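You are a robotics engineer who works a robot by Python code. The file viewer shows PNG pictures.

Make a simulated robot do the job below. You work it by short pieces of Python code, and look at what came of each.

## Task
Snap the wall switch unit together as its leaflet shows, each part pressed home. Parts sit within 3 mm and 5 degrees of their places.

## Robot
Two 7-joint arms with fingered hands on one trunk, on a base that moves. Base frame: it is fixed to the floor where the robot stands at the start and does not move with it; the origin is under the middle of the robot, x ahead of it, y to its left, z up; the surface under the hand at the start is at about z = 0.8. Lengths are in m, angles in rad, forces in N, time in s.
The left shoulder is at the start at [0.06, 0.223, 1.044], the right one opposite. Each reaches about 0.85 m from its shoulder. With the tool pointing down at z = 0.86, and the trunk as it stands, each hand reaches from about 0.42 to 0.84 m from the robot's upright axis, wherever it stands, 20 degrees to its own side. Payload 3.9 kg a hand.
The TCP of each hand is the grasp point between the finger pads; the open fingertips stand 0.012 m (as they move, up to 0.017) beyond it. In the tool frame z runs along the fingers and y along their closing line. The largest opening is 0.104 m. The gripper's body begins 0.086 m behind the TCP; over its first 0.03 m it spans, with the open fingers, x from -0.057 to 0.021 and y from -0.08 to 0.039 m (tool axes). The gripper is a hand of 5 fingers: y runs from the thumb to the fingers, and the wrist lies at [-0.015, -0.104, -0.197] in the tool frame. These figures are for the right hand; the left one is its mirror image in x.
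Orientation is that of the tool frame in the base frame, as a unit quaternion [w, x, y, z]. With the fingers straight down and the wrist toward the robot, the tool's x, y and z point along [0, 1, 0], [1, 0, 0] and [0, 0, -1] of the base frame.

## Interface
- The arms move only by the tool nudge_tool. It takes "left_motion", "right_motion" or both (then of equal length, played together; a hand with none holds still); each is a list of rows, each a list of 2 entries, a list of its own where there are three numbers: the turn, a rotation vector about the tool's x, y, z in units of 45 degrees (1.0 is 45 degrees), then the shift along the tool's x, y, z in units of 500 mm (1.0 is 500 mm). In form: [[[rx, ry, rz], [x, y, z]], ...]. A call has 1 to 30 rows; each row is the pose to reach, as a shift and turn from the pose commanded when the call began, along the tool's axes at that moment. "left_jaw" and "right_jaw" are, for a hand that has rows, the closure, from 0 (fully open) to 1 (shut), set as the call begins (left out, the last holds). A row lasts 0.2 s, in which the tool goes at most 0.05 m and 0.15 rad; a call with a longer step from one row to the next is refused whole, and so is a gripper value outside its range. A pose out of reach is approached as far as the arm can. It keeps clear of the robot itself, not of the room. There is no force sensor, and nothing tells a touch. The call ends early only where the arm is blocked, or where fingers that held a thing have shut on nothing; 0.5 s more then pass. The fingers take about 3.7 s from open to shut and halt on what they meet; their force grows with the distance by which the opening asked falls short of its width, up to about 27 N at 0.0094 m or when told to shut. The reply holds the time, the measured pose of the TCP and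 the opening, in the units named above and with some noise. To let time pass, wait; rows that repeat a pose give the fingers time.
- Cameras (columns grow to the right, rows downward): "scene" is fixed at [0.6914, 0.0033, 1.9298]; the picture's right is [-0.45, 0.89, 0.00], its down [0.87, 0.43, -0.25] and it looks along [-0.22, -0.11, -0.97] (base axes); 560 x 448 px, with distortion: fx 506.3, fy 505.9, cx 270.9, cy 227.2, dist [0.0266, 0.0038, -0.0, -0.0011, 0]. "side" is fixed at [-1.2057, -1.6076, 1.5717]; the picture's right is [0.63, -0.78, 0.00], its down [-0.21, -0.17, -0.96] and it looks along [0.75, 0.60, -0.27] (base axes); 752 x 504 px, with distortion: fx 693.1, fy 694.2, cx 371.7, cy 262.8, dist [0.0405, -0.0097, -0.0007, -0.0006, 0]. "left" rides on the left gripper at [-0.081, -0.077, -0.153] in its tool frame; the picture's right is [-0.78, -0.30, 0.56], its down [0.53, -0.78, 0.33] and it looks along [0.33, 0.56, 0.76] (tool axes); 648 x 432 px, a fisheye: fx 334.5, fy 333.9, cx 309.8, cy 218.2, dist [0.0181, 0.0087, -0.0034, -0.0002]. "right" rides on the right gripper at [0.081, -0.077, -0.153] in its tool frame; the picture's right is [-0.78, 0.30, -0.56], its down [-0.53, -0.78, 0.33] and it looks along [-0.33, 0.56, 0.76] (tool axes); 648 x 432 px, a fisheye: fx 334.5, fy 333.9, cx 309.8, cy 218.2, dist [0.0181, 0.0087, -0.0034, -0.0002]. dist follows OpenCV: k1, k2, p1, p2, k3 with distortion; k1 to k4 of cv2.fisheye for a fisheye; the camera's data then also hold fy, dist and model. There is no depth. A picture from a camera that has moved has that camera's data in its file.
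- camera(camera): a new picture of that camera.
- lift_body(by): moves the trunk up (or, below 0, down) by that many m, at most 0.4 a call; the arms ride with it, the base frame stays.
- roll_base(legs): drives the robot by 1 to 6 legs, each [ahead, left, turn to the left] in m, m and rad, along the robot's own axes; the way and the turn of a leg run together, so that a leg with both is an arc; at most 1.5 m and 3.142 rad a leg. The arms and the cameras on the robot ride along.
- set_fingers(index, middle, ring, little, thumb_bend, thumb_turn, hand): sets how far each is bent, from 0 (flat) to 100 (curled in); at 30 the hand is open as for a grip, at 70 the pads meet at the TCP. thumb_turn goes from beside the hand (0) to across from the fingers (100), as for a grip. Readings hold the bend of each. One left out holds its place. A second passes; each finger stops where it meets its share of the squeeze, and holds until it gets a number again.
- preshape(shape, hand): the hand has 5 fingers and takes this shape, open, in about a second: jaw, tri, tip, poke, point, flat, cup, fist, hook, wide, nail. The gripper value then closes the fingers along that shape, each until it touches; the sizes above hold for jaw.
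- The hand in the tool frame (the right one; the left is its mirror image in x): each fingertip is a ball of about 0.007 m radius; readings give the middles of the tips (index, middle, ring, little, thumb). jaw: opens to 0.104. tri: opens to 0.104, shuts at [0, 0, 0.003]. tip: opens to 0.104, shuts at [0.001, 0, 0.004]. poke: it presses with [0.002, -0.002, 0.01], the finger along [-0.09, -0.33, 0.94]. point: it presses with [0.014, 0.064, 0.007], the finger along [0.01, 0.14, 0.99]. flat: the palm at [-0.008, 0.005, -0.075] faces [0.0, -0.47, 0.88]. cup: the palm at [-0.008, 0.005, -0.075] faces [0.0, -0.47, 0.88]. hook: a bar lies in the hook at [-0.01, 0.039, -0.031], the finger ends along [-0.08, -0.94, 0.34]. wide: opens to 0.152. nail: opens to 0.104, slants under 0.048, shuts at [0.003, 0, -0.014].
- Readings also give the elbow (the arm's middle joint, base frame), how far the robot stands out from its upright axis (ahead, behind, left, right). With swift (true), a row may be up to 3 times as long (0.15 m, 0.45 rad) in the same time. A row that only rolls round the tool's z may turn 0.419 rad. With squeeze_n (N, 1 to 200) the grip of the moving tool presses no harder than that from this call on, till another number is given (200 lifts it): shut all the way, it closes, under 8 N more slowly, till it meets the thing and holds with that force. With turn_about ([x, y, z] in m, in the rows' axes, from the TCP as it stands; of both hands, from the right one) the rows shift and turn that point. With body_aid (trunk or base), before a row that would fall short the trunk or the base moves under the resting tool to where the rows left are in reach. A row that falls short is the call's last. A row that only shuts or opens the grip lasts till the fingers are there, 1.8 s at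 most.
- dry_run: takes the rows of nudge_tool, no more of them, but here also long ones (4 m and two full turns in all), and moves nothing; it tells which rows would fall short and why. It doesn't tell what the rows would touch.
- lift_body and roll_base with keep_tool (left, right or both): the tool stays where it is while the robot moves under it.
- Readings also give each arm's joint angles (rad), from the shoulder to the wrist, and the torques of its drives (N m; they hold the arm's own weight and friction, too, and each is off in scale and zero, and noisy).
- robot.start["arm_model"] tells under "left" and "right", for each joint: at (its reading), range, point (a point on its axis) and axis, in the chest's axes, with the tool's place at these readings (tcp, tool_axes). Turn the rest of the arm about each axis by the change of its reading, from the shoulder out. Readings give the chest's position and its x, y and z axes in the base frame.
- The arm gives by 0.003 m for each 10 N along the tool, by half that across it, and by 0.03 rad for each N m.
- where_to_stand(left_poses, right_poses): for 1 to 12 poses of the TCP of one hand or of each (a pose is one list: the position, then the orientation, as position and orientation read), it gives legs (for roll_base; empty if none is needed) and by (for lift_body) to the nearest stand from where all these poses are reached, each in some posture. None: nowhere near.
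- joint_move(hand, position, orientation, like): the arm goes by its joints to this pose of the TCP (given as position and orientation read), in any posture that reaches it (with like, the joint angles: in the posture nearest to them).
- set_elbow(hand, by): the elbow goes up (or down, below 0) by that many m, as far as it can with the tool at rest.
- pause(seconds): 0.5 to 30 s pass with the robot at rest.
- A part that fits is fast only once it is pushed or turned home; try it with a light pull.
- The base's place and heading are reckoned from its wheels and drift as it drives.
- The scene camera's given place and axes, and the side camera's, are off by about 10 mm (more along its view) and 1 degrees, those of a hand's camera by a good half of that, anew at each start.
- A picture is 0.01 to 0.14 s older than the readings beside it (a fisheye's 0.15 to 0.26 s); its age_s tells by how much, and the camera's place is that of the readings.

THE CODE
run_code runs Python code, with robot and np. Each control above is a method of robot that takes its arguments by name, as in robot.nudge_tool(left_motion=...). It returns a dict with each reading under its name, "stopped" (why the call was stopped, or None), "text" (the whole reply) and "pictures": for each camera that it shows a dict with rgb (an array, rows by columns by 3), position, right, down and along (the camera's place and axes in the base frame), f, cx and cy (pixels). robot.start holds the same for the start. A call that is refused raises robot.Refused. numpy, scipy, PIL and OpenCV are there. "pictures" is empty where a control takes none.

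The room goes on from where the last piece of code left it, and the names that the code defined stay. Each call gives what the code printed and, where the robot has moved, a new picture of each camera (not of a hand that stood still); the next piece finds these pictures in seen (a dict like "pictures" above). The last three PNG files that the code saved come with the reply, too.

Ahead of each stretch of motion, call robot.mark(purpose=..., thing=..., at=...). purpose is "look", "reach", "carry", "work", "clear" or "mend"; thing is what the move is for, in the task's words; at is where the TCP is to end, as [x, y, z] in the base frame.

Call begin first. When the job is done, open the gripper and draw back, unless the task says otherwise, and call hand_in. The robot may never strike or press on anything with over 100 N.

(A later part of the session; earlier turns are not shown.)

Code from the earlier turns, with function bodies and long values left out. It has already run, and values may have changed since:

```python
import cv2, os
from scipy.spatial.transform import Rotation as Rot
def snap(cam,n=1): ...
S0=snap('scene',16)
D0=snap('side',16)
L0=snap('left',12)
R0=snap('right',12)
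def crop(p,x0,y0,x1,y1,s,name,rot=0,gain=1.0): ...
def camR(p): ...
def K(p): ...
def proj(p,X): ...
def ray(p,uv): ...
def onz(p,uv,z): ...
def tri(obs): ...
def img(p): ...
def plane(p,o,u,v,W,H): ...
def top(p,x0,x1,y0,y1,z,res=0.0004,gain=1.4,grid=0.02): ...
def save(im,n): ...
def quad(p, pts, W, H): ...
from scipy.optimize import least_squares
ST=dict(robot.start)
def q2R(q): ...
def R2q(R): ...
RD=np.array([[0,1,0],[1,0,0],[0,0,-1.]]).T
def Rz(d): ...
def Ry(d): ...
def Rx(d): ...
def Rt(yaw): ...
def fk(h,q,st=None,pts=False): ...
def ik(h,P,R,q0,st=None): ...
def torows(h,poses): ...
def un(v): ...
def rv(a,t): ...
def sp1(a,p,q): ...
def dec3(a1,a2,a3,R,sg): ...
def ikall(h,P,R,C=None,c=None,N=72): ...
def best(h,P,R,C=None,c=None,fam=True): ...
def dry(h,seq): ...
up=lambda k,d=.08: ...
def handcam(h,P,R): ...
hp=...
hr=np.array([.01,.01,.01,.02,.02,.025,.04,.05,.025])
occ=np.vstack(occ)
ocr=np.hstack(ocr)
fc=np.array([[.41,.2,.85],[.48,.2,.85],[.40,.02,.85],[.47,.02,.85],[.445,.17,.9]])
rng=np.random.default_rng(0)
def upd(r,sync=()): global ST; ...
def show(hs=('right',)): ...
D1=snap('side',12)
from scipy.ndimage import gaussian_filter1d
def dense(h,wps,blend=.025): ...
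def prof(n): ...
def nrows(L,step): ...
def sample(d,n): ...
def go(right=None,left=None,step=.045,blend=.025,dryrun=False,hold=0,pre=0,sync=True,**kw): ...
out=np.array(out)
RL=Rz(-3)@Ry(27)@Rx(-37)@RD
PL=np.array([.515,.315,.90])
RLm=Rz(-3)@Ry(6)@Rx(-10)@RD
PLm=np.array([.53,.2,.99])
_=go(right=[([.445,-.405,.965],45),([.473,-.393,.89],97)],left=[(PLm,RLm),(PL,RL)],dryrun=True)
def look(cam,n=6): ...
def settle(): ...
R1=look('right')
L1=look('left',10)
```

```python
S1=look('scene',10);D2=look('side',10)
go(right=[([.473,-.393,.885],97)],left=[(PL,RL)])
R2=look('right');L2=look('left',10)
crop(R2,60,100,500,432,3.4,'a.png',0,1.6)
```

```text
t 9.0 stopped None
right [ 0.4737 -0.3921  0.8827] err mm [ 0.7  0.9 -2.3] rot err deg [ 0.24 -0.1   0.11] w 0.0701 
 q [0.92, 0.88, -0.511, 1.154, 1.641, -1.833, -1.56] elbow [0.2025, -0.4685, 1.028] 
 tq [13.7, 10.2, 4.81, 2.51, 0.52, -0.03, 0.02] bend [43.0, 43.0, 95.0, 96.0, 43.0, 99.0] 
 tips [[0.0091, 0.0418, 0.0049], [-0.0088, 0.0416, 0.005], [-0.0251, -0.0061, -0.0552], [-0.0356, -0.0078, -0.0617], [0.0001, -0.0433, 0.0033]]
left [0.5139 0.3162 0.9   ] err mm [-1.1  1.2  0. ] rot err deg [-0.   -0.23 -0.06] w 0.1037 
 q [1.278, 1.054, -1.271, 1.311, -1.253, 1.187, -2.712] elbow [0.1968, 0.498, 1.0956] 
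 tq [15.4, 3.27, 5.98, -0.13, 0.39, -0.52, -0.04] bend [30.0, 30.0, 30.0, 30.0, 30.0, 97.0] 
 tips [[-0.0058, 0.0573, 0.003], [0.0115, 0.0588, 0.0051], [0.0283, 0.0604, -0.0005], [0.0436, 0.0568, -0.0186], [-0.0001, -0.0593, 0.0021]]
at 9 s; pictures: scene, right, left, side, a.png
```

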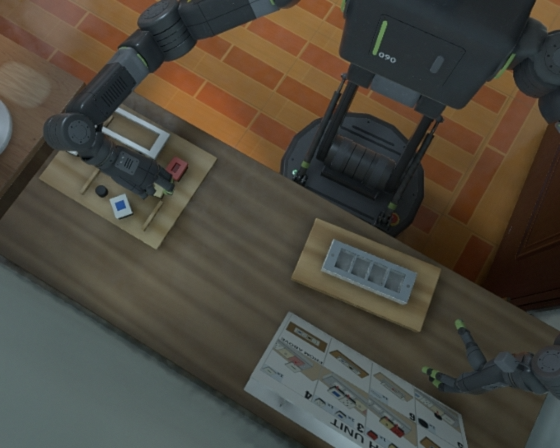

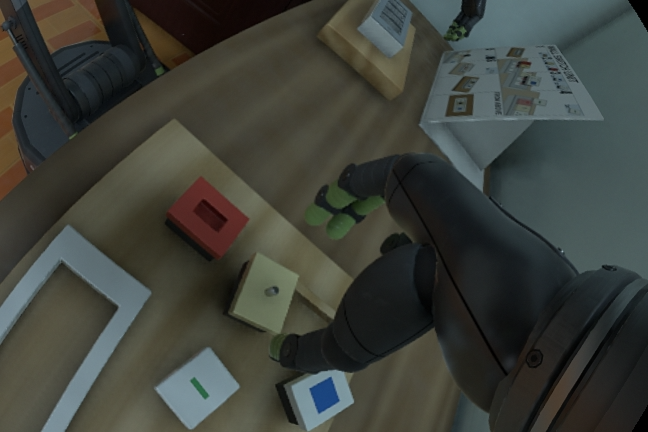

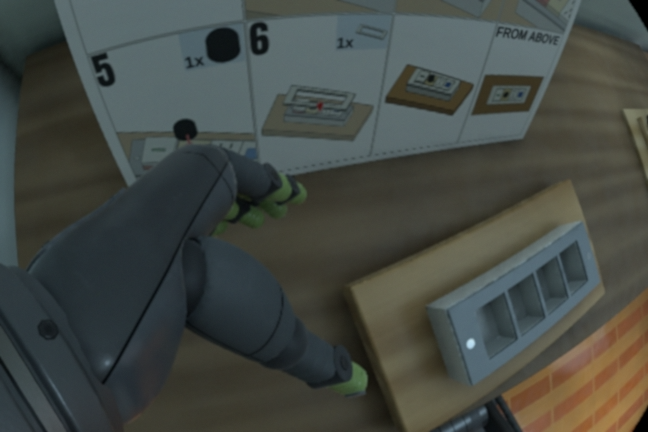

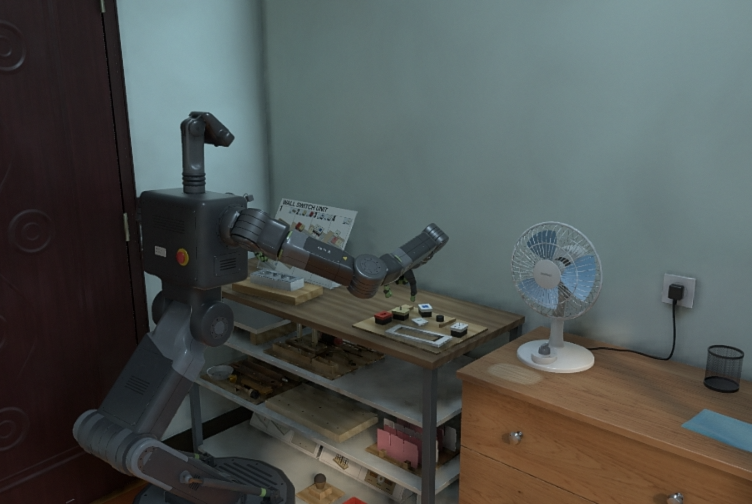

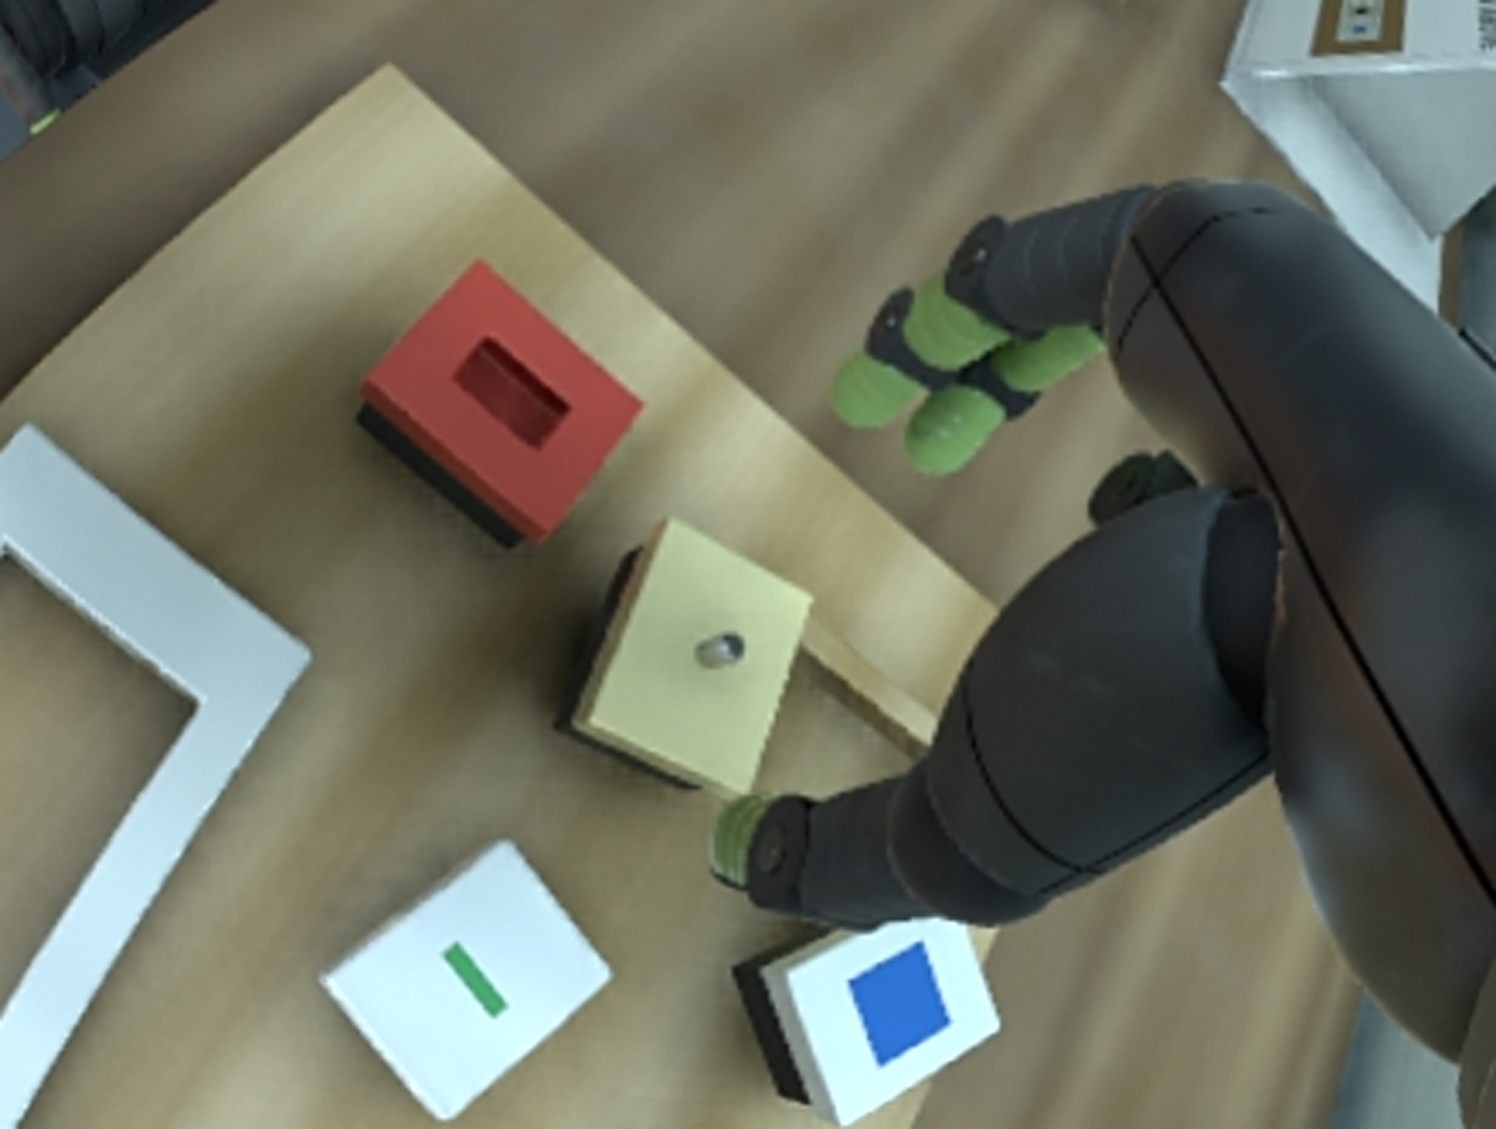

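```python
S2=look('scene',10)
for p,k in((R0,'right'),(R1,'right'),(R2,'right'),(L0,'left'),(L1,'left'),(L2,'left'),(S0,'scene'),(S1,'scene'),(S2,'scene'),(D0,'side'),(D1,'side'),(D2,'side')): p['cam']=k
def look(cam,n=6):
    p=snap(cam,n); p['st']=dict(ST); p['cam']=cam; return p
CAL={k:np.zeros(6) for k in('right','left','scene','side')}
def cal(p,c=None,extra=None):
    c=CAL[p['cam']] if c is None else c
    if extra is not None: c=c+extra
    R=camR(p); q=dict(p); q['position']=p['position']+R@c[:3]; R=R@Rot.from_rotvec(c[3:]).as_matrix()
    q['right'],q['down'],q['along']=R.T; return q
V={'R0':R0,'R1':R1,'R2':R2,'L0':L0,'L1':L1,'L2':L2,'S':S0,'D':D1}
def cp(x0,y0,s): return lambda X,Y:(x0+(X+.5)/s-.5,y0+(Y+.5)/s-.5)
OB=[]
def add(v,f,**k):
    for n,uv in k.items(): OB.append((v,n,np.array(f(*uv))))
I=lambda x,y:(x,y)
add('R2',cp(60,100,3.4),rNL=(479,259),rFL=(644,405),rFR=(541,531),rNR=(364,378),yNL=(671,518),yFL=(813,598),yNR=(587,718),bL=None or (849,982),b2=(922,940),b3=(951,1021),b4=(881,1067),bN=(773,972),bR=(843,1124),cNL=(28,424),cFL=(311,655),ciFL=(200,702),tNL=(390,63),lBR=(1221,85))
OB=[o for o in OB if o[1] not in('bL','b2','b3','b4','bN','bR')]
add('R0',cp(70,140,4),rFL=(390,505),rFR=(507,582),rNR=(415,741),rNL=(292,663),yFL=(520,364),yFR=(674,433),yNR=(635,552),yNL=(473,480),cFL=(590,747),cNL=(484,985),ciFL=(640,819),tNL=(32,760),tFL=(533,55),cFR=(1127,990))
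add('R0',I,lBR=(19,36))
add('R1',I,rNL=(151,265),rFL=(203,256),rFR=(211,295),rNR=(157,305),tNL=(81,235),cFL=(197,351),cNL=(123,375),lBR=(229,20))
add('S',cp(20,80,5),tNL=(985,392),tFL=(683,845),tFR=(95,490),cNL=(749,271),cFL=(673,392),cFR=(318,206),rFR=(722,461),rNR=(777,383),yFR=(609,549),yNR=(639,481))
add('S',I,lBR=(286.5,314.5),lTR=(250.5,378))
add('S',cp(280,210,7),fNL=(958,441),fFL=(884,651),sL=(897,532),dNL=(1126,410),dFL=(985,846),dFR=(80,480),dNR=(252,58))
add('L1',cp(100,0,2.8),fFL=(779,1079),fFR=(1289,725),fNR=(1412,901),sL=(861,1161),sR=(1334,833),dFR=(1297,574),dNR=(1531,897),lBR=(1127,505))
add('L2',I,fFL=(447,308),fNL=(472,385),fFR=(583,221),fNR=(601,282),sL=(470.5,344),dFR=(570.5,180),dFL=(351,286),lBR=(537,139))
add('L0',I,lBR=(425,294),lTR=(267.5,87),dFR=(465,330),tFL=(627,146),fFR=(439,385))
add('R2',I,lTR=(604,120),fNR=(370,16),fFR=(403,46))
add('D',cp(220,240,9),fNR=(635,386),fFR=(756,343),fNL=(272,305),dNR=(677,520),dFR=(927,422),dNL=(108,393),lBR=(995,443))
add('D',cp(230,170,5),tNL=(610,777),tFR=(1290,792),cNL=(775,808),cFR=(1110,834))
names=sorted(set(o[1] for o in OB)); names=[n for n in names if sum(o[1]==n for o in OB)>1]
OB=[o for o in OB if o[1] in names]
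X0=np.array([tri([(V[v],uv) for v,m,uv in OB if m==n])[0] for n in names])
cams=list(CAL); sig={'right':[.005]*3+[.01]*3,'left':[.005]*3+[.01]*3,'scene':[.01,.01,.02]+[.017]*3,'side':[.01,.01,.02]+[.017]*3}
def f(x):
    C={k:x[6*i:6*i+6] for i,k in enumerate(cams)}; X=x[24:].reshape(-1,3); VV={k:cal(p,C[p['cam']]) for k,p in V.items()}
    return np.r_[np.concatenate([(proj(VV[v],X[names.index(n)])-uv)/.6 for v,n,uv in OB]),np.concatenate([C[k]/sig[k] for k in cams])]
s=least_squares(f,np.r_[np.zeros(24),X0.ravel()],loss='soft_l1',x_scale=.01)
cov=np.linalg.inv(s.jac.T@s.jac)
for i,k in enumerate(cams): CAL[k]=s.x[6*i:6*i+6]; print(k,CAL[k],np.sqrt(np.diag(cov))[6*i:6*i+6])
PTS=dict(zip(names,s.x[24:].reshape(-1,3)))
for n in names: print(n,PTS[n],[(v,(s.fun[2*i:2*i+2]*.6).round(1).tolist()) for i,(v,m,uv) in enumerate(OB) if m==n])
```

```text
right [ 0.0019 -0.0017 -0.0091 -0.007   0.0126  0.0142] [0.0021 0.0023 0.0019 0.0057 0.0049 0.0034]
left [-0.003   0.0075 -0.0038  0.0158 -0.006  -0.0144] [0.0032 0.0033 0.0021 0.0064 0.0065 0.0044]
scene [-0.     -0.014  -0.0166 -0.014   0.0106 -0.0097] [0.0059 0.0097 0.0049 0.0082 0.0047 0.0044]
side [ 0.0005  0.0047 -0.0151  0.0045  0.0077  0.0076] [0.0087 0.0105 0.0135 0.0046 0.0038 0.007 ]
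cFL [ 0.407  -0.436   0.8148] [('R2', [-1.6, -0.3]), ('R0', [-0.1, -0.4]), ('R1', [0.6, -0.1]), ('S', [-0.1, 0.8])]
cFR [ 0.3997 -0.6306  0.8266] [('R0', [-0.2, -0.3]), ('S', [-0.1, -1.7]), ('D', [0.1, 0.0])]
cNL [ 0.3345 -0.4345  0.8135] [('R2', [0.2, -0.4]), ('R0', [0.3, -0.3]), ('R1', [0.1, 1.4]), ('S', [0.5, 0.4]), ('D', [-0.3, 0.9])]
ciFL [ 0.3952 -0.4566  0.816 ] [('R2', [-0.4, -0.1]), ('R0', [0.0, -1.3])]
dFL [0.4939 0.2808 0.8335] [('S', [-0.2, 1.2]), ('L2', [0.1, 0.2])]
dFR [ 0.5151 -0.0216  0.8333] [('S', [-0.4, -1.2]), ('L1', [-1.0, 1.1]), ('L2', [0.7, 0.0]), ('L0', [-0.1, -0.7]), ('D', [0.1, -0.1])]
dNL [0.3451 0.2673 0.8328] [('S', [-0.1, 0.0]), ('D', [-0.1, -0.0])]
dNR [ 0.3678 -0.0321  0.8352] [('S', [-0.3, -0.3]), ('L1', [-0.2, 0.2]), ('D', [0.8, -0.5])]
fFL [0.4568 0.223  0.8662] [('S', [0.5, -0.0]), ('L1', [0.1, 0.0]), ('L2', [-0.0, -0.1])]
fFR [0.4713 0.0278 0.8657] [('L1', [0.9, -0.2]), ('L2', [-0.1, -0.2]), ('L0', [-4.4, 1.3]), ('R2', [-0.2, 3.2]), ('D', [0.1, 0.4])]
fNL [0.3876 0.2177 0.8665] [('S', [0.4, 0.1]), ('L2', [0.1, -0.2]), ('D', [-0.6, 0.5])]
fNR [0.4018 0.0241 0.8671] [('L1', [0.3, 0.6]), ('L2', [-0.0, -0.0]), ('R2', [0.6, 1.1]), ('D', [0.4, 0.0])]
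lBR [0.5835 0.0051 0.8074] [('R2', [2.3, 0.2]), ('R0', [-2.9, 2.1]), ('R1', [-2.1, -0.4]), ('S', [0.5, -3.4]), ('L1', [0.1, -0.1]), ('L2', [-12.6, -1.1]), ('L0', [0.6, -1.8]), ('D', [-0.1, -1.4])]
lTR [ 0.7321 -0.0014  1.0701] [('S', [0.0, -0.1]), ('L0', [0.0, 0.3]), ('R2', [0.8, 0.2])]
rFL [ 0.4337 -0.3559  0.8386] [('R2', [0.6, 0.1]), ('R0', [0.2, -0.1]), ('R1', [-1.7, 0.3])]
rFR [ 0.4309 -0.3921  0.8363] [('R2', [1.2, -0.0]), ('R0', [-0.3, 0.6]), ('R1', [-0.2, 0.7]), ('S', [-0.5, 0.4])]
rNL [ 0.3866 -0.3519  0.8361] [('R2', [0.3, -0.0]), ('R0', [0.1, -0.5]), ('R1', [-0.6, 0.6])]
rNR [ 0.3836 -0.388   0.8317] [('R2', [-0.1, -0.3]), ('R0', [-0.7, -0.1]), ('R1', [2.2, 2.5]), ('S', [0.5, 0.5])]
sL [0.4218 0.2109 0.8668] [('S', [-0.0, -0.3]), ('L1', [-0.0, 0.5]), ('L2', [-0.0, -0.5])]
tFL [ 0.593  -0.3249  0.8123] [('R0', [-0.1, -0.1]), ('S', [-0.5, -0.2]), ('L0', [-0.1, 0.1])]
tFR [ 0.5695 -0.6542  0.8069] [('S', [0.0, -0.0]), ('D', [0.1, -0.0])]
tNL [ 0.3342 -0.3049  0.8071] [('R2', [1.6, -0.0]), ('R0', [0.3, 0.1]), ('R1', [-0.3, 1.4]), ('S', [1.2, 0.3]), ('D', [-0.4, -0.1])]
yFL [ 0.4877 -0.3684  0.8383] [('R2', [-0.5, -0.2]), ('R0', [0.3, -1.0])]
yFR [ 0.4912 -0.4153  0.8412] [('R0', [-0.2, -0.0]), ('S', [-0.4, -0.1])]
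yNL [ 0.4519 -0.3722  0.8357] [('R2', [-0.1, -0.0]), ('R0', [0.0, -0.1])]
yNR [ 0.4565 -0.4198  0.8387] [('R2', [-0.4, -0.2]), ('R0', [0.2, -0.7]), ('S', [-0.2, 0.2])]
at 9 s; pictures: none, as the robot has not moved
```

```python
from scipy.ndimage import map_coordinates
def rect(c,R,a,b,dz=0):
    return np.array(c)+np.array([[a/2,b/2,dz],[-a/2,b/2,dz],[-a/2,-b/2,dz],[a/2,-b/2,dz]])@R.T
def rect_edges(c,R,a,b,dz=0):
    q=rect(c,R,a,b,dz); return [(q[i],q[(i+1)%4]) for i in range(4)]
NRM=np.array([[0,1,0],[-1,0,0],[0,-1,0],[1,0,0.]])
def facing(p,c,R,a,b):
    E=rect_edges(c,R,a,b); return [un(p['position']-(E[i][0]+E[i][1])/2)@(R@NRM[i]) for i in range(4)]
def measure(p,A,B,rad=2.5,mask=None,thr=4,sp=2.,margin=2.5):
    L=np.linalg.norm(proj(p,A)-proj(p,B))
    if L<2*margin+2 or L>2000: return None
    t=np.linspace(margin/L,1-margin/L,int(np.clip(L/sp,3,40))); X=A+t[:,None]*(B-A)
    uv=proj(p,X); d=un(proj(p,X+1e-4*un(B-A))-uv); n=np.c_[-d[:,1],d[:,0]]
    im=img(p); H,W=im.shape[:2]
    ok=(uv[:,0]>4)&(uv[:,0]<W-5)&(uv[:,1]>4)&(uv[:,1]<H-5)
    if mask is not None: ok&=mask[np.clip(uv[:,1].astype(int),0,H-1),np.clip(uv[:,0].astype(int),0,W-1)]==0
    if ok.sum()<2: return None
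    t,uv,n,d=t[ok],uv[ok],n[ok],d[ok]
    o=np.arange(-rad-1.5,rad+1.51,.125)
    pr=0
    for k in(-1,0,1):
        q=uv[:,None]+o[None,:,None]*n[:,None]+k*d[:,None]
        pr=pr+np.stack([map_coordinates(im[...,ch],[q[...,1],q[...,0]],order=1,mode='nearest') for ch in range(3)],-1)/3
    g=np.linalg.norm(gaussian_filter1d(pr,4,axis=1,order=1)*8,axis=2)
    g=g[:,12:-12]; o=o[12:-12]; i=g.argmax(1); ok=(i>0)&(i<len(o)-1)&(g.max(1)>thr)
    if ok.sum()<2: return None
    return t[ok],(uv+o[i][:,None]*n)[ok],n[ok]
def draw(p,edges,box,s,name=None,gain=1.5,col=(255,0,255),pts=None):
    x0,y0,x1,y1=box
    im=np.ascontiguousarray(np.clip(cv2.resize(img(p)[y0:y1,x0:x1],None,fx=s,fy=s,interpolation=cv2.INTER_CUBIC)*gain,0,255).astype(np.uint8))
    for e in edges:
        A,B=e[:2]; uv=(proj(p,A+np.linspace(0,1,12)[:,None]*(B-A))-[x0,y0]+.5)*s-.5
        cv2.polylines(im,[(uv*16).astype(np.int32)],False,e[2] if len(e)>2 else col,1,cv2.LINE_AA,4)
    if pts is not None:
        for q in pts: cv2.circle(im,tuple(int(v) for v in((np.array(q)-[x0,y0]+.5)*s-.5)*16),20,(0,255,255),-1,cv2.LINE_AA,4)
    if name: save(im,name)
    return im
def circ(c,nrm,r,n=16):
    nrm=un(nrm); u=un(np.cross(nrm,[.3,.2,.9] if abs(nrm[2])<.7 else [1,0,0])); v=np.cross(nrm,u); a=np.linspace(0,2*np.pi,n+1)
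    q=c+r*(np.cos(a)[:,None]*u+np.sin(a)[:,None]*v); return [(q[i],q[i+1]) for i in range(n)]
def tool(p,h=None):
    h=h or p['cam']; return np.array(p['st'][h+'_position']),q2R(p['st'][h+'_orientation'])
def tips(p,h=None):
    h=h or p['cam']; P,R=tool(p,h); return P+np.array(p['st'][h+'_fingertips'])@R.T
# nominal mount
for p in (R0,R1,R2,L0,L1,L2):
    P,R=tool(p); print(R.T@(p['position']-P),Rot.from_matrix(R.T@camR(p)).as_rotvec())
ims=[]
for p in (R0,R2):
    q=cal(p); ims.append(draw(q,sum([circ(c,c-q['position'],.007) for c in tips(p)],[]),(240,150,420,410),4.5,gain=1.8))
save(np.hstack(ims),'a.png')
```

```text
[ 0.0816 -0.0774 -0.1517] [-0.6705  0.6753  2.5063]
[ 0.0822 -0.0765 -0.1509] [-0.6721  0.6729  2.5063]
[ 0.0823 -0.0759 -0.1536] [-0.6718  0.6682  2.5064]
[-0.0807 -0.0762 -0.1527] [-0.6746 -0.6718 -2.5065]
[-0.0813 -0.0755 -0.1531] [-0.6743 -0.6718 -2.5051]
[-0.0812 -0.075  -0.152 ] [-0.6735 -0.6716 -2.5077]
at 9 s; pictures: a.png
```

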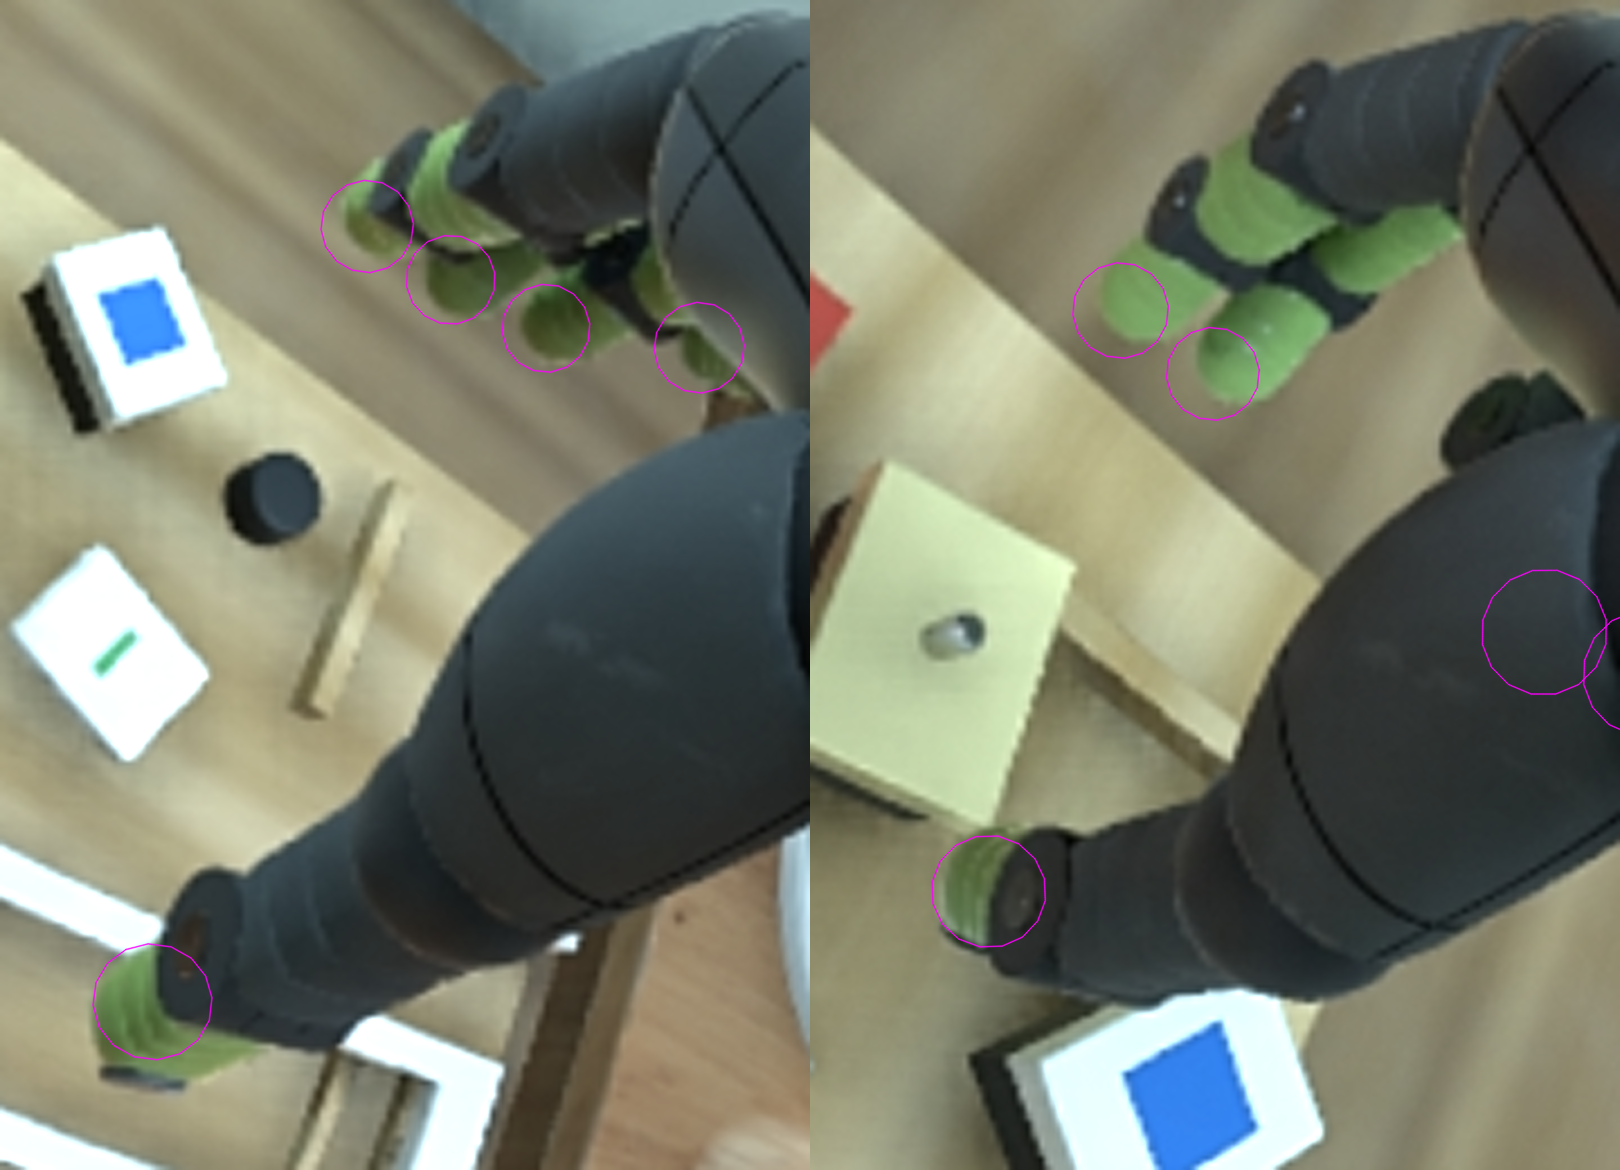

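```python
for p in (R0,R1,R2,L0,L1,L2):
    h=p['cam']; P,R=tool(p); Pf,Rf=fk(h,p['st'][h+'_joint angles'],p['st'])
    print(h,'read-fk',(P-Pf)*1000,'mount(fk)',Rf.T@(p['position']-Pf),Rot.from_matrix(Rf.T@camR(p)).as_rotvec(),p['st']['chest position'],p['st']['robot x, y, heading'])
print(seen['right']['position'],R2['position'],ST['right_position'])
```

```text
right read-fk [ 2.2656 -3.0107 -0.6151] mount(fk) [ 0.0787 -0.0749 -0.1511] [-0.6712  0.6736  2.508 ] [0.0216, -0.0016, 1.0504] [0.0016, 0.0029, 0.002]
right read-fk [ 2.4196 -3.8805  0.6791] mount(fk) [ 0.0778 -0.0773 -0.1517] [-0.6721  0.6715  2.5079] [-0.0137, 0.0001, 1.1549] [0.0016, 0.0029, 0.002]
right read-fk [ 1.8021 -1.7192 -2.4461] mount(fk) [ 0.0805 -0.0784 -0.1509] [-0.6719  0.6739  2.5063] [-0.0123, 0.0002, 1.1556] [0.0016, 0.0029, 0.002]
left read-fk [ 2.5504 -2.3226 -1.5084] mount(fk) [-0.0831 -0.0734 -0.1513] [-0.6743 -0.6689 -2.5058] [0.0216, -0.0016, 1.0504] [0.0016, 0.0029, 0.002]
left read-fk [ 1.1579 -1.9816 -0.9665] mount(fk) [-0.0832 -0.0737 -0.152 ] [-0.6747 -0.669  -2.5063] [-0.0137, 0.0001, 1.1549] [0.0016, 0.0029, 0.002]
left read-fk [ 0.0515 -0.2702 -0.7686] mount(fk) [-0.0816 -0.0746 -0.151 ] [-0.6788 -0.6699 -2.5052] [-0.0123, 0.0002, 1.1556] [0.0016, 0.0029, 0.002]
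[ 0.4012 -0.4782  1.0358] [ 0.4012 -0.4782  1.0358] [0.4737, -0.3921, 0.8827]
at 9 s; pictures: none, as the robot has not moved
```

```python
def handmask(p):
    H,W=p['rgb'].shape[:2]; m=np.zeros((H,W),np.uint8)
    if p['cam'] in('right','left'):
        q=cal(p); T_=proj(q,tips(p))
        poly=np.array([[385,155],[430,148],[580,262],[648,270],[648,432],[490,432],[430,330],[345,378],[322,330],[345,280],[385,245]])
        kn=np.array([[385,172],[395,200],[345,350]])
        if p['cam']=='left': poly=np.array([[240,150],[190,140],[25,265],[0,265],[0,432],[130,432],[190,335],[290,380],[300,320],[260,260],[235,235]]); kn=np.array([[235,170],[225,205],[280,345]])
        cv2.fillPoly(m,[poly],1)
        for t,k,w in((T_[0],kn[0],40),(T_[1],kn[1],34),(T_[4],kn[2],44)):
            cv2.line(m,tuple(int(v) for v in t),tuple(int(v) for v in k),1,w)
    return m
PR=dict(zt=.8375,ml=.0475,mw=.0365,mt=.008,bl=.043,bw=.032,mh=.028,
 rx=.4088,ry=-.372,ra=-4,yx=.472,yy=-.394,ya=96,bx=.547,by=-.438,ba=47,sx=.46,sy=-.607,sa=2,sq=.02,
 fx=.4294,fy=.123,fa=4.2,fz=.8665,fl=.195,fw=.070,pp=.0375,pl=.046,pw=.035,
 dx=.4305,dy=.1235,da=4.2,dz=.8335,dl=.30,dw=.15,tx=.452,ty=-.4795,ta=-4.3,tz=.809,tl=.33,tw=.26)
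def modedges(p,c,R,P,body=True):
    fc=facing(p,c,R,P['ml'],P['mw']); top=rect_edges(c,R,P['ml'],P['mw']); bot=rect_edges(c,R,P['ml'],P['mw'],-P['mt']); bb=rect_edges(c,R,P['bl'],P['bw'],-P['mh'])
    return top+bot+bb,[f<-.02 or f>.45 for f in fc]+[f>.25 for f in fc]+[body and f>.3 for f in fc]
def model(P,v,p,vis=False):
    E=[];U=[]
    for k in 'rybs':
        c=np.array([P[k+'x'],P[k+'y'],P['zt']]);R=Rz(P[k+'a'])
        e,u=modedges(p,c,R,P)
        if v=='S': u=[f<0 for f in facing(p,c,R,P['ml'],P['mw'])]+[False]*8
        if v[0] in 'LD' or (k=='s' and v!='S'): u=[False]*12
        E+=e;U+=u
        if k=='b': E+=rect_edges(c,R,P['sq'],P['sq']);U+=[v[0] in 'RS']*4
    for k,vs in(('f',('L1','L2','S','L0','R2')),('d',('L1','L2','S','L0','R2')),('t',('R0','R1','R2','S'))):
        c=np.array([P[k+'x'],P[k+'y'],P[k+'z']]);R=Rz(P[k+'a'])
        E+=rect_edges(c,R,P[k+'w'],P[k+'l']); U+=[v in vs and (f<0 or (f>.6 and k=='f')) for f in facing(p,c,R,P[k+'w'],P[k+'l'])]
    return E,U
MK={v:handmask(p) for v,p in V.items()}
V['S']=dict(S0); im=S0['f32'].copy(); im[200:,240:]=S2['f32'][200:,240:]; V['S']['f32']=im; MK['S'][:160,92:140]=1
EX={v:np.zeros(6) for v in V}
pk=list(PR); hv=[v for v in V if v[0] in 'RL']
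OB2=[o for o in OB if o[1] in('lTR','sL') or (o[0]=='D' and o[1][0] in 'fdt')]
def corner(P,n):
    k=n[0]; return rect([P[k+'x'],P[k+'y'],P[k+'z']],Rz(P[k+'a']),P[k+'w'],P[k+'l'])[['FL','NL','NR','FR'].index(n[1:])]
TIP=[('R2',0,(314.1,215.6)),('R2',1,(335.8,229.2)),('R0',0,(325.8,196.3)),('R0',1,(344,210)),('R0',2,(365.2,220.3)),('R0',4,(273,375))]
def bundle(rad,wt=0):
    global PR
    M=[]
    for v,p in V.items():
        q=cal(p,extra=EX[v]); E,U=model(PR,v,q)
        for i,(e,u) in enumerate(zip(E,U)):
            m=measure(q,*e,rad=rad if v!='S' else 1.5,mask=MK[v]) if u else None
            if m: M.append((v,i,m))
    MV={v:[np.concatenate(a) for a in zip(*[(np.full(len(m[0]),i),m[0],m[1],m[2],np.full(len(m[0]),1/np.sqrt(max(1,len(m[0])/3)))) for w,i,m in M if w==v])] for v in V if v!='D'}
    x0=np.r_[np.concatenate([CAL[k] for k in cams]),np.concatenate([EX[v] for v in hv]),[PR[k] for k in pk],PTS['lTR'],PTS['sL']]
    def un_(x): return {k:x[6*i:6*i+6] for i,k in enumerate(cams)},{v:x[24+6*i:30+6*i] for i,v in enumerate(hv)},dict(zip(pk,x[24+6*len(hv):-6])),{'lTR':x[-6:-3],'sL':x[-3:]}
    def f(x,rep=False):
        C,Ex,P,Q=un_(x); r=[];VV={}
        for v,p in V.items():
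            q=VV[v]=cal(p,C[p['cam']],Ex.get(v))
            if v=='D' or not MV[v]: continue
            E=np.array(model(P,v,q)[0]); i,t,uv,n,w=MV[v]
            d=((proj(q,E[i,0]+t[:,None]*(E[i,1]-E[i,0]))-uv)*n).sum(1)
            if rep: print(v,len(d),'med',np.median(abs(d)).round(2),{int(j):round(float(np.median(d[i==j])),1) for j in set(i)})
            d=d/.3; r.append(np.sign(d)*np.sqrt(np.log1p(d*d/2)*2)*w)
        r+=[(proj(VV[v],Q[n] if n in Q else corner(P,n))-uv)/.7 for v,n,uv in OB2]
        tt=[proj(cal(V[v],C['right']),tips(V[v])[i])-uv for v,i,uv in TIP]
        if rep: print('tips',np.round(tt,1).tolist())
        r+=[t*wt for t in tt]
        r+=[C[k]/sig[k] for k in cams]+[Ex[v]/([.0007]*3+[.002]*3) for v in hv]+[(x-x0)*.3]
        return np.concatenate(r)
    s=least_squares(f,x0,x_scale='jac',max_nfev=15); C,Ex,PR,Q=un_(s.x); CAL.update(C);EX.update(Ex);PTS.update(Q)
    return s,f,un_
for rad in(3,2,1.5): s,f,un_=bundle(rad)
f(s.x,True); sd=un_(np.sqrt(np.diag(np.linalg.inv(s.jac.T@s.jac))))
print(s.cost)
for k in cams: print(k,CAL[k],sd[0][k])
for v in hv: print(v,EX[v])
print({k:(round(PR[k],4),round(sd[2][k],4)) for k in pk})
for v,box,n in(('R2',(60,100,500,432),'a.png'),('L2',(330,150,648,432),'b.png')):
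    q=cal(V[v],extra=EX[v]);E,U=model(PR,v,q); draw(q,[e for e,u in zip(E,U) if u],box,3.4,n)
```

```text
R0 309 med 0.13 {32: 0.0, 2: 0.1, 3: -0.0, 36: 0.1, 37: -0.1, 38: -0.1, 39: 0.1, 13: -0.0, 14: -0.1, 60: -0.0, 16: 0.0, 24: -0.1, 26: 0.1, 27: -0.1, 28: -0.1, 61: 0.1, 62: -0.3, 63: -0.1}
R1 338 med 0.13 {0: -0.1, 3: -0.1, 13: 0.0, 14: -0.0, 15: -0.4, 16: 0.0, 20: 0.0, 24: -0.1, 27: 0.1, 28: -0.0, 29: -0.4, 32: 0.0, 36: 0.1, 37: -0.1, 38: -0.1, 39: 0.0, 60: -0.1, 61: 0.0, 63: -0.1}
R2 525 med 0.13 {0: 0.8, 1: -0.1, 3: -0.0, 6: -0.0, 10: -0.0, 14: 0.0, 15: 0.1, 16: 0.0, 26: 0.1, 27: 0.3, 28: -0.0, 29: 0.2, 33: -0.0, 36: -0.0, 37: 0.4, 38: -0.1, 39: -0.4, 52: -0.2, 54: -0.3, 55: 0.2, 56: -0.3, 57: 0.1, 59: 0.1, 60: 0.1, 61: -0.4, 63: 0.1}
L0 58 med 0.11 {59: 0.0, 55: -0.1}
L1 198 med 0.13 {52: 0.1, 53: -0.1, 54: 0.1, 56: -0.0, 57: -0.1, 58: -0.1, 59: -0.1}
L2 117 med 0.14 {57: -0.1, 58: 0.3, 53: 0.0, 54: -0.3}
S 290 med 0.12 {1: 0.1, 2: 0.1, 12: -0.1, 13: 0.0, 25: -0.0, 26: -0.1, 36: 0.1, 37: 0.0, 38: 0.0, 39: 0.1, 41: -0.0, 42: -0.0, 52: 0.0, 53: -0.0, 56: 0.0, 57: -0.0, 58: -0.0, 61: -0.1, 62: 0.3}
tips [[-4.3, 3.0], [-4.9, 3.9], [-3.1, 3.1], [-2.2, 1.6], [-1.6, 2.4], [-0.0, 2.3]]
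86.18131606742968
right [ 0.0029 -0.0015 -0.0029 -0.0061  0.0047  0.0145] [0.0016 0.0011 0.0018 0.0028 0.0028 0.0033]
left [-0.002   0.0046  0.005   0.0018 -0.0008 -0.0104] [0.0026 0.0023 0.0023 0.004  0.0036 0.0042]
scene [ 0.0005  0.0065 -0.011   0.002   0.0104 -0.0114] [0.0041 0.0046 0.0053 0.0039 0.0032 0.0038]
side [ 0.0023 -0.0014 -0.0119  0.0013  0.0068  0.0035] [0.0089 0.0091 0.0119 0.004  0.0039 0.0041]
R0 [-0.0002  0.      0.      0.0022 -0.0019 -0.0026]
R1 [ 0.0001  0.0003  0.0005  0.0019 -0.0011 -0.0052]
R2 [ 0.0002 -0.0004 -0.0005 -0.0044  0.0032  0.0085]
L0 [-0.0002  0.0001 -0.0002 -0.0002 -0.0004 -0.0002]
L1 [ 0.0001  0.0003  0.0003 -0.0007 -0.0005  0.0007]
L2 [ 0.0001 -0.0003  0.0001  0.0011  0.0009 -0.0009]
{'zt': (np.float64(0.8382), np.float64(0.0023)), 'ml': (np.float64(0.0464), np.float64(0.0003)), 'mw': (np.float64(0.0367), np.float64(0.0002)), 'mt': (np.float64(0.0098), np.float64(0.0003)), 'bl': (np.float64(0.0433), np.float64(0.0014)), 'bw': (np.float64(0.0334), np.float64(0.0014)), 'mh': (np.float64(0.0263), np.float64(0.0015)), 'rx': (np.float64(0.4103), np.float64(0.0008)), 'ry': (np.float64(-0.3714), np.float64(0.0008)), 'ra': (np.float64(-3.3341), np.float64(0.3555)), 'yx': (np.float64(0.4724), np.float64(0.0008)), 'yy': (np.float64(-0.3931), np.float64(0.0008)), 'ya': (np.float64(97.4158), np.float64(0.3537)), 'bx': (np.float64(0.5463), np.float64(0.0011)), 'by': (np.float64(-0.4364), np.float64(0.001)), 'ba': (np.float64(48.66), np.float64(0.3463)), 'sx': (np.float64(0.4645), np.float64(0.0014)), 'sy': (np.float64(-0.6042), np.float64(0.0017)), 'sa': (np.float64(1.6843), np.float64(1.5472)), 'sq': (np.float64(0.0208), np.float64(0.0002)), 'fx': (np.float64(0.4312), np.float64(0.002)), 'fy': (np.float64(0.1244), np.float64(0.0024)), 'fa': (np.float64(4.2507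), np.float64(0.2484)), 'fz': (np.float64(0.8637), np.float64(0.0021)), 'fl': (np.float64(0.1926), np.float64(0.0011)), 'fw': (np.float64(0.07), np.float64(0.0005)), 'pp': (np.float64(0.0375), np.float64(3.3333)), 'pl': (np.float64(0.046), np.float64(3.3333)), 'pw': (np.float64(0.035), np.float64(3.3333)), 'dx': (np.float64(0.431), np.float64(0.002)), 'dy': (np.float64(0.1242), np.float64(0.0025)), 'da': (np.float64(4.266), np.float64(0.2355)), 'dz': (np.float64(0.8293), np.float64(0.0023)), 'dl': (np.float64(0.3), np.float64(0.0016)), 'dw': (np.float64(0.1498), np.float64(0.0008)), 'tx': (np.float64(0.4539), np.float64(0.001)), 'ty': (np.float64(-0.4789), np.float64(0.0011)), 'ta': (np.float64(-4.0008), np.float64(0.2381)), 'tz': (np.float64(0.8067), np.float64(0.0023)), 'tl': (np.float64(0.3316), np.float64(0.0017)), 'tw': (np.float64(0.26), np.float64(0.0013))}
at 9 s; pictures: a.png, b.png
```

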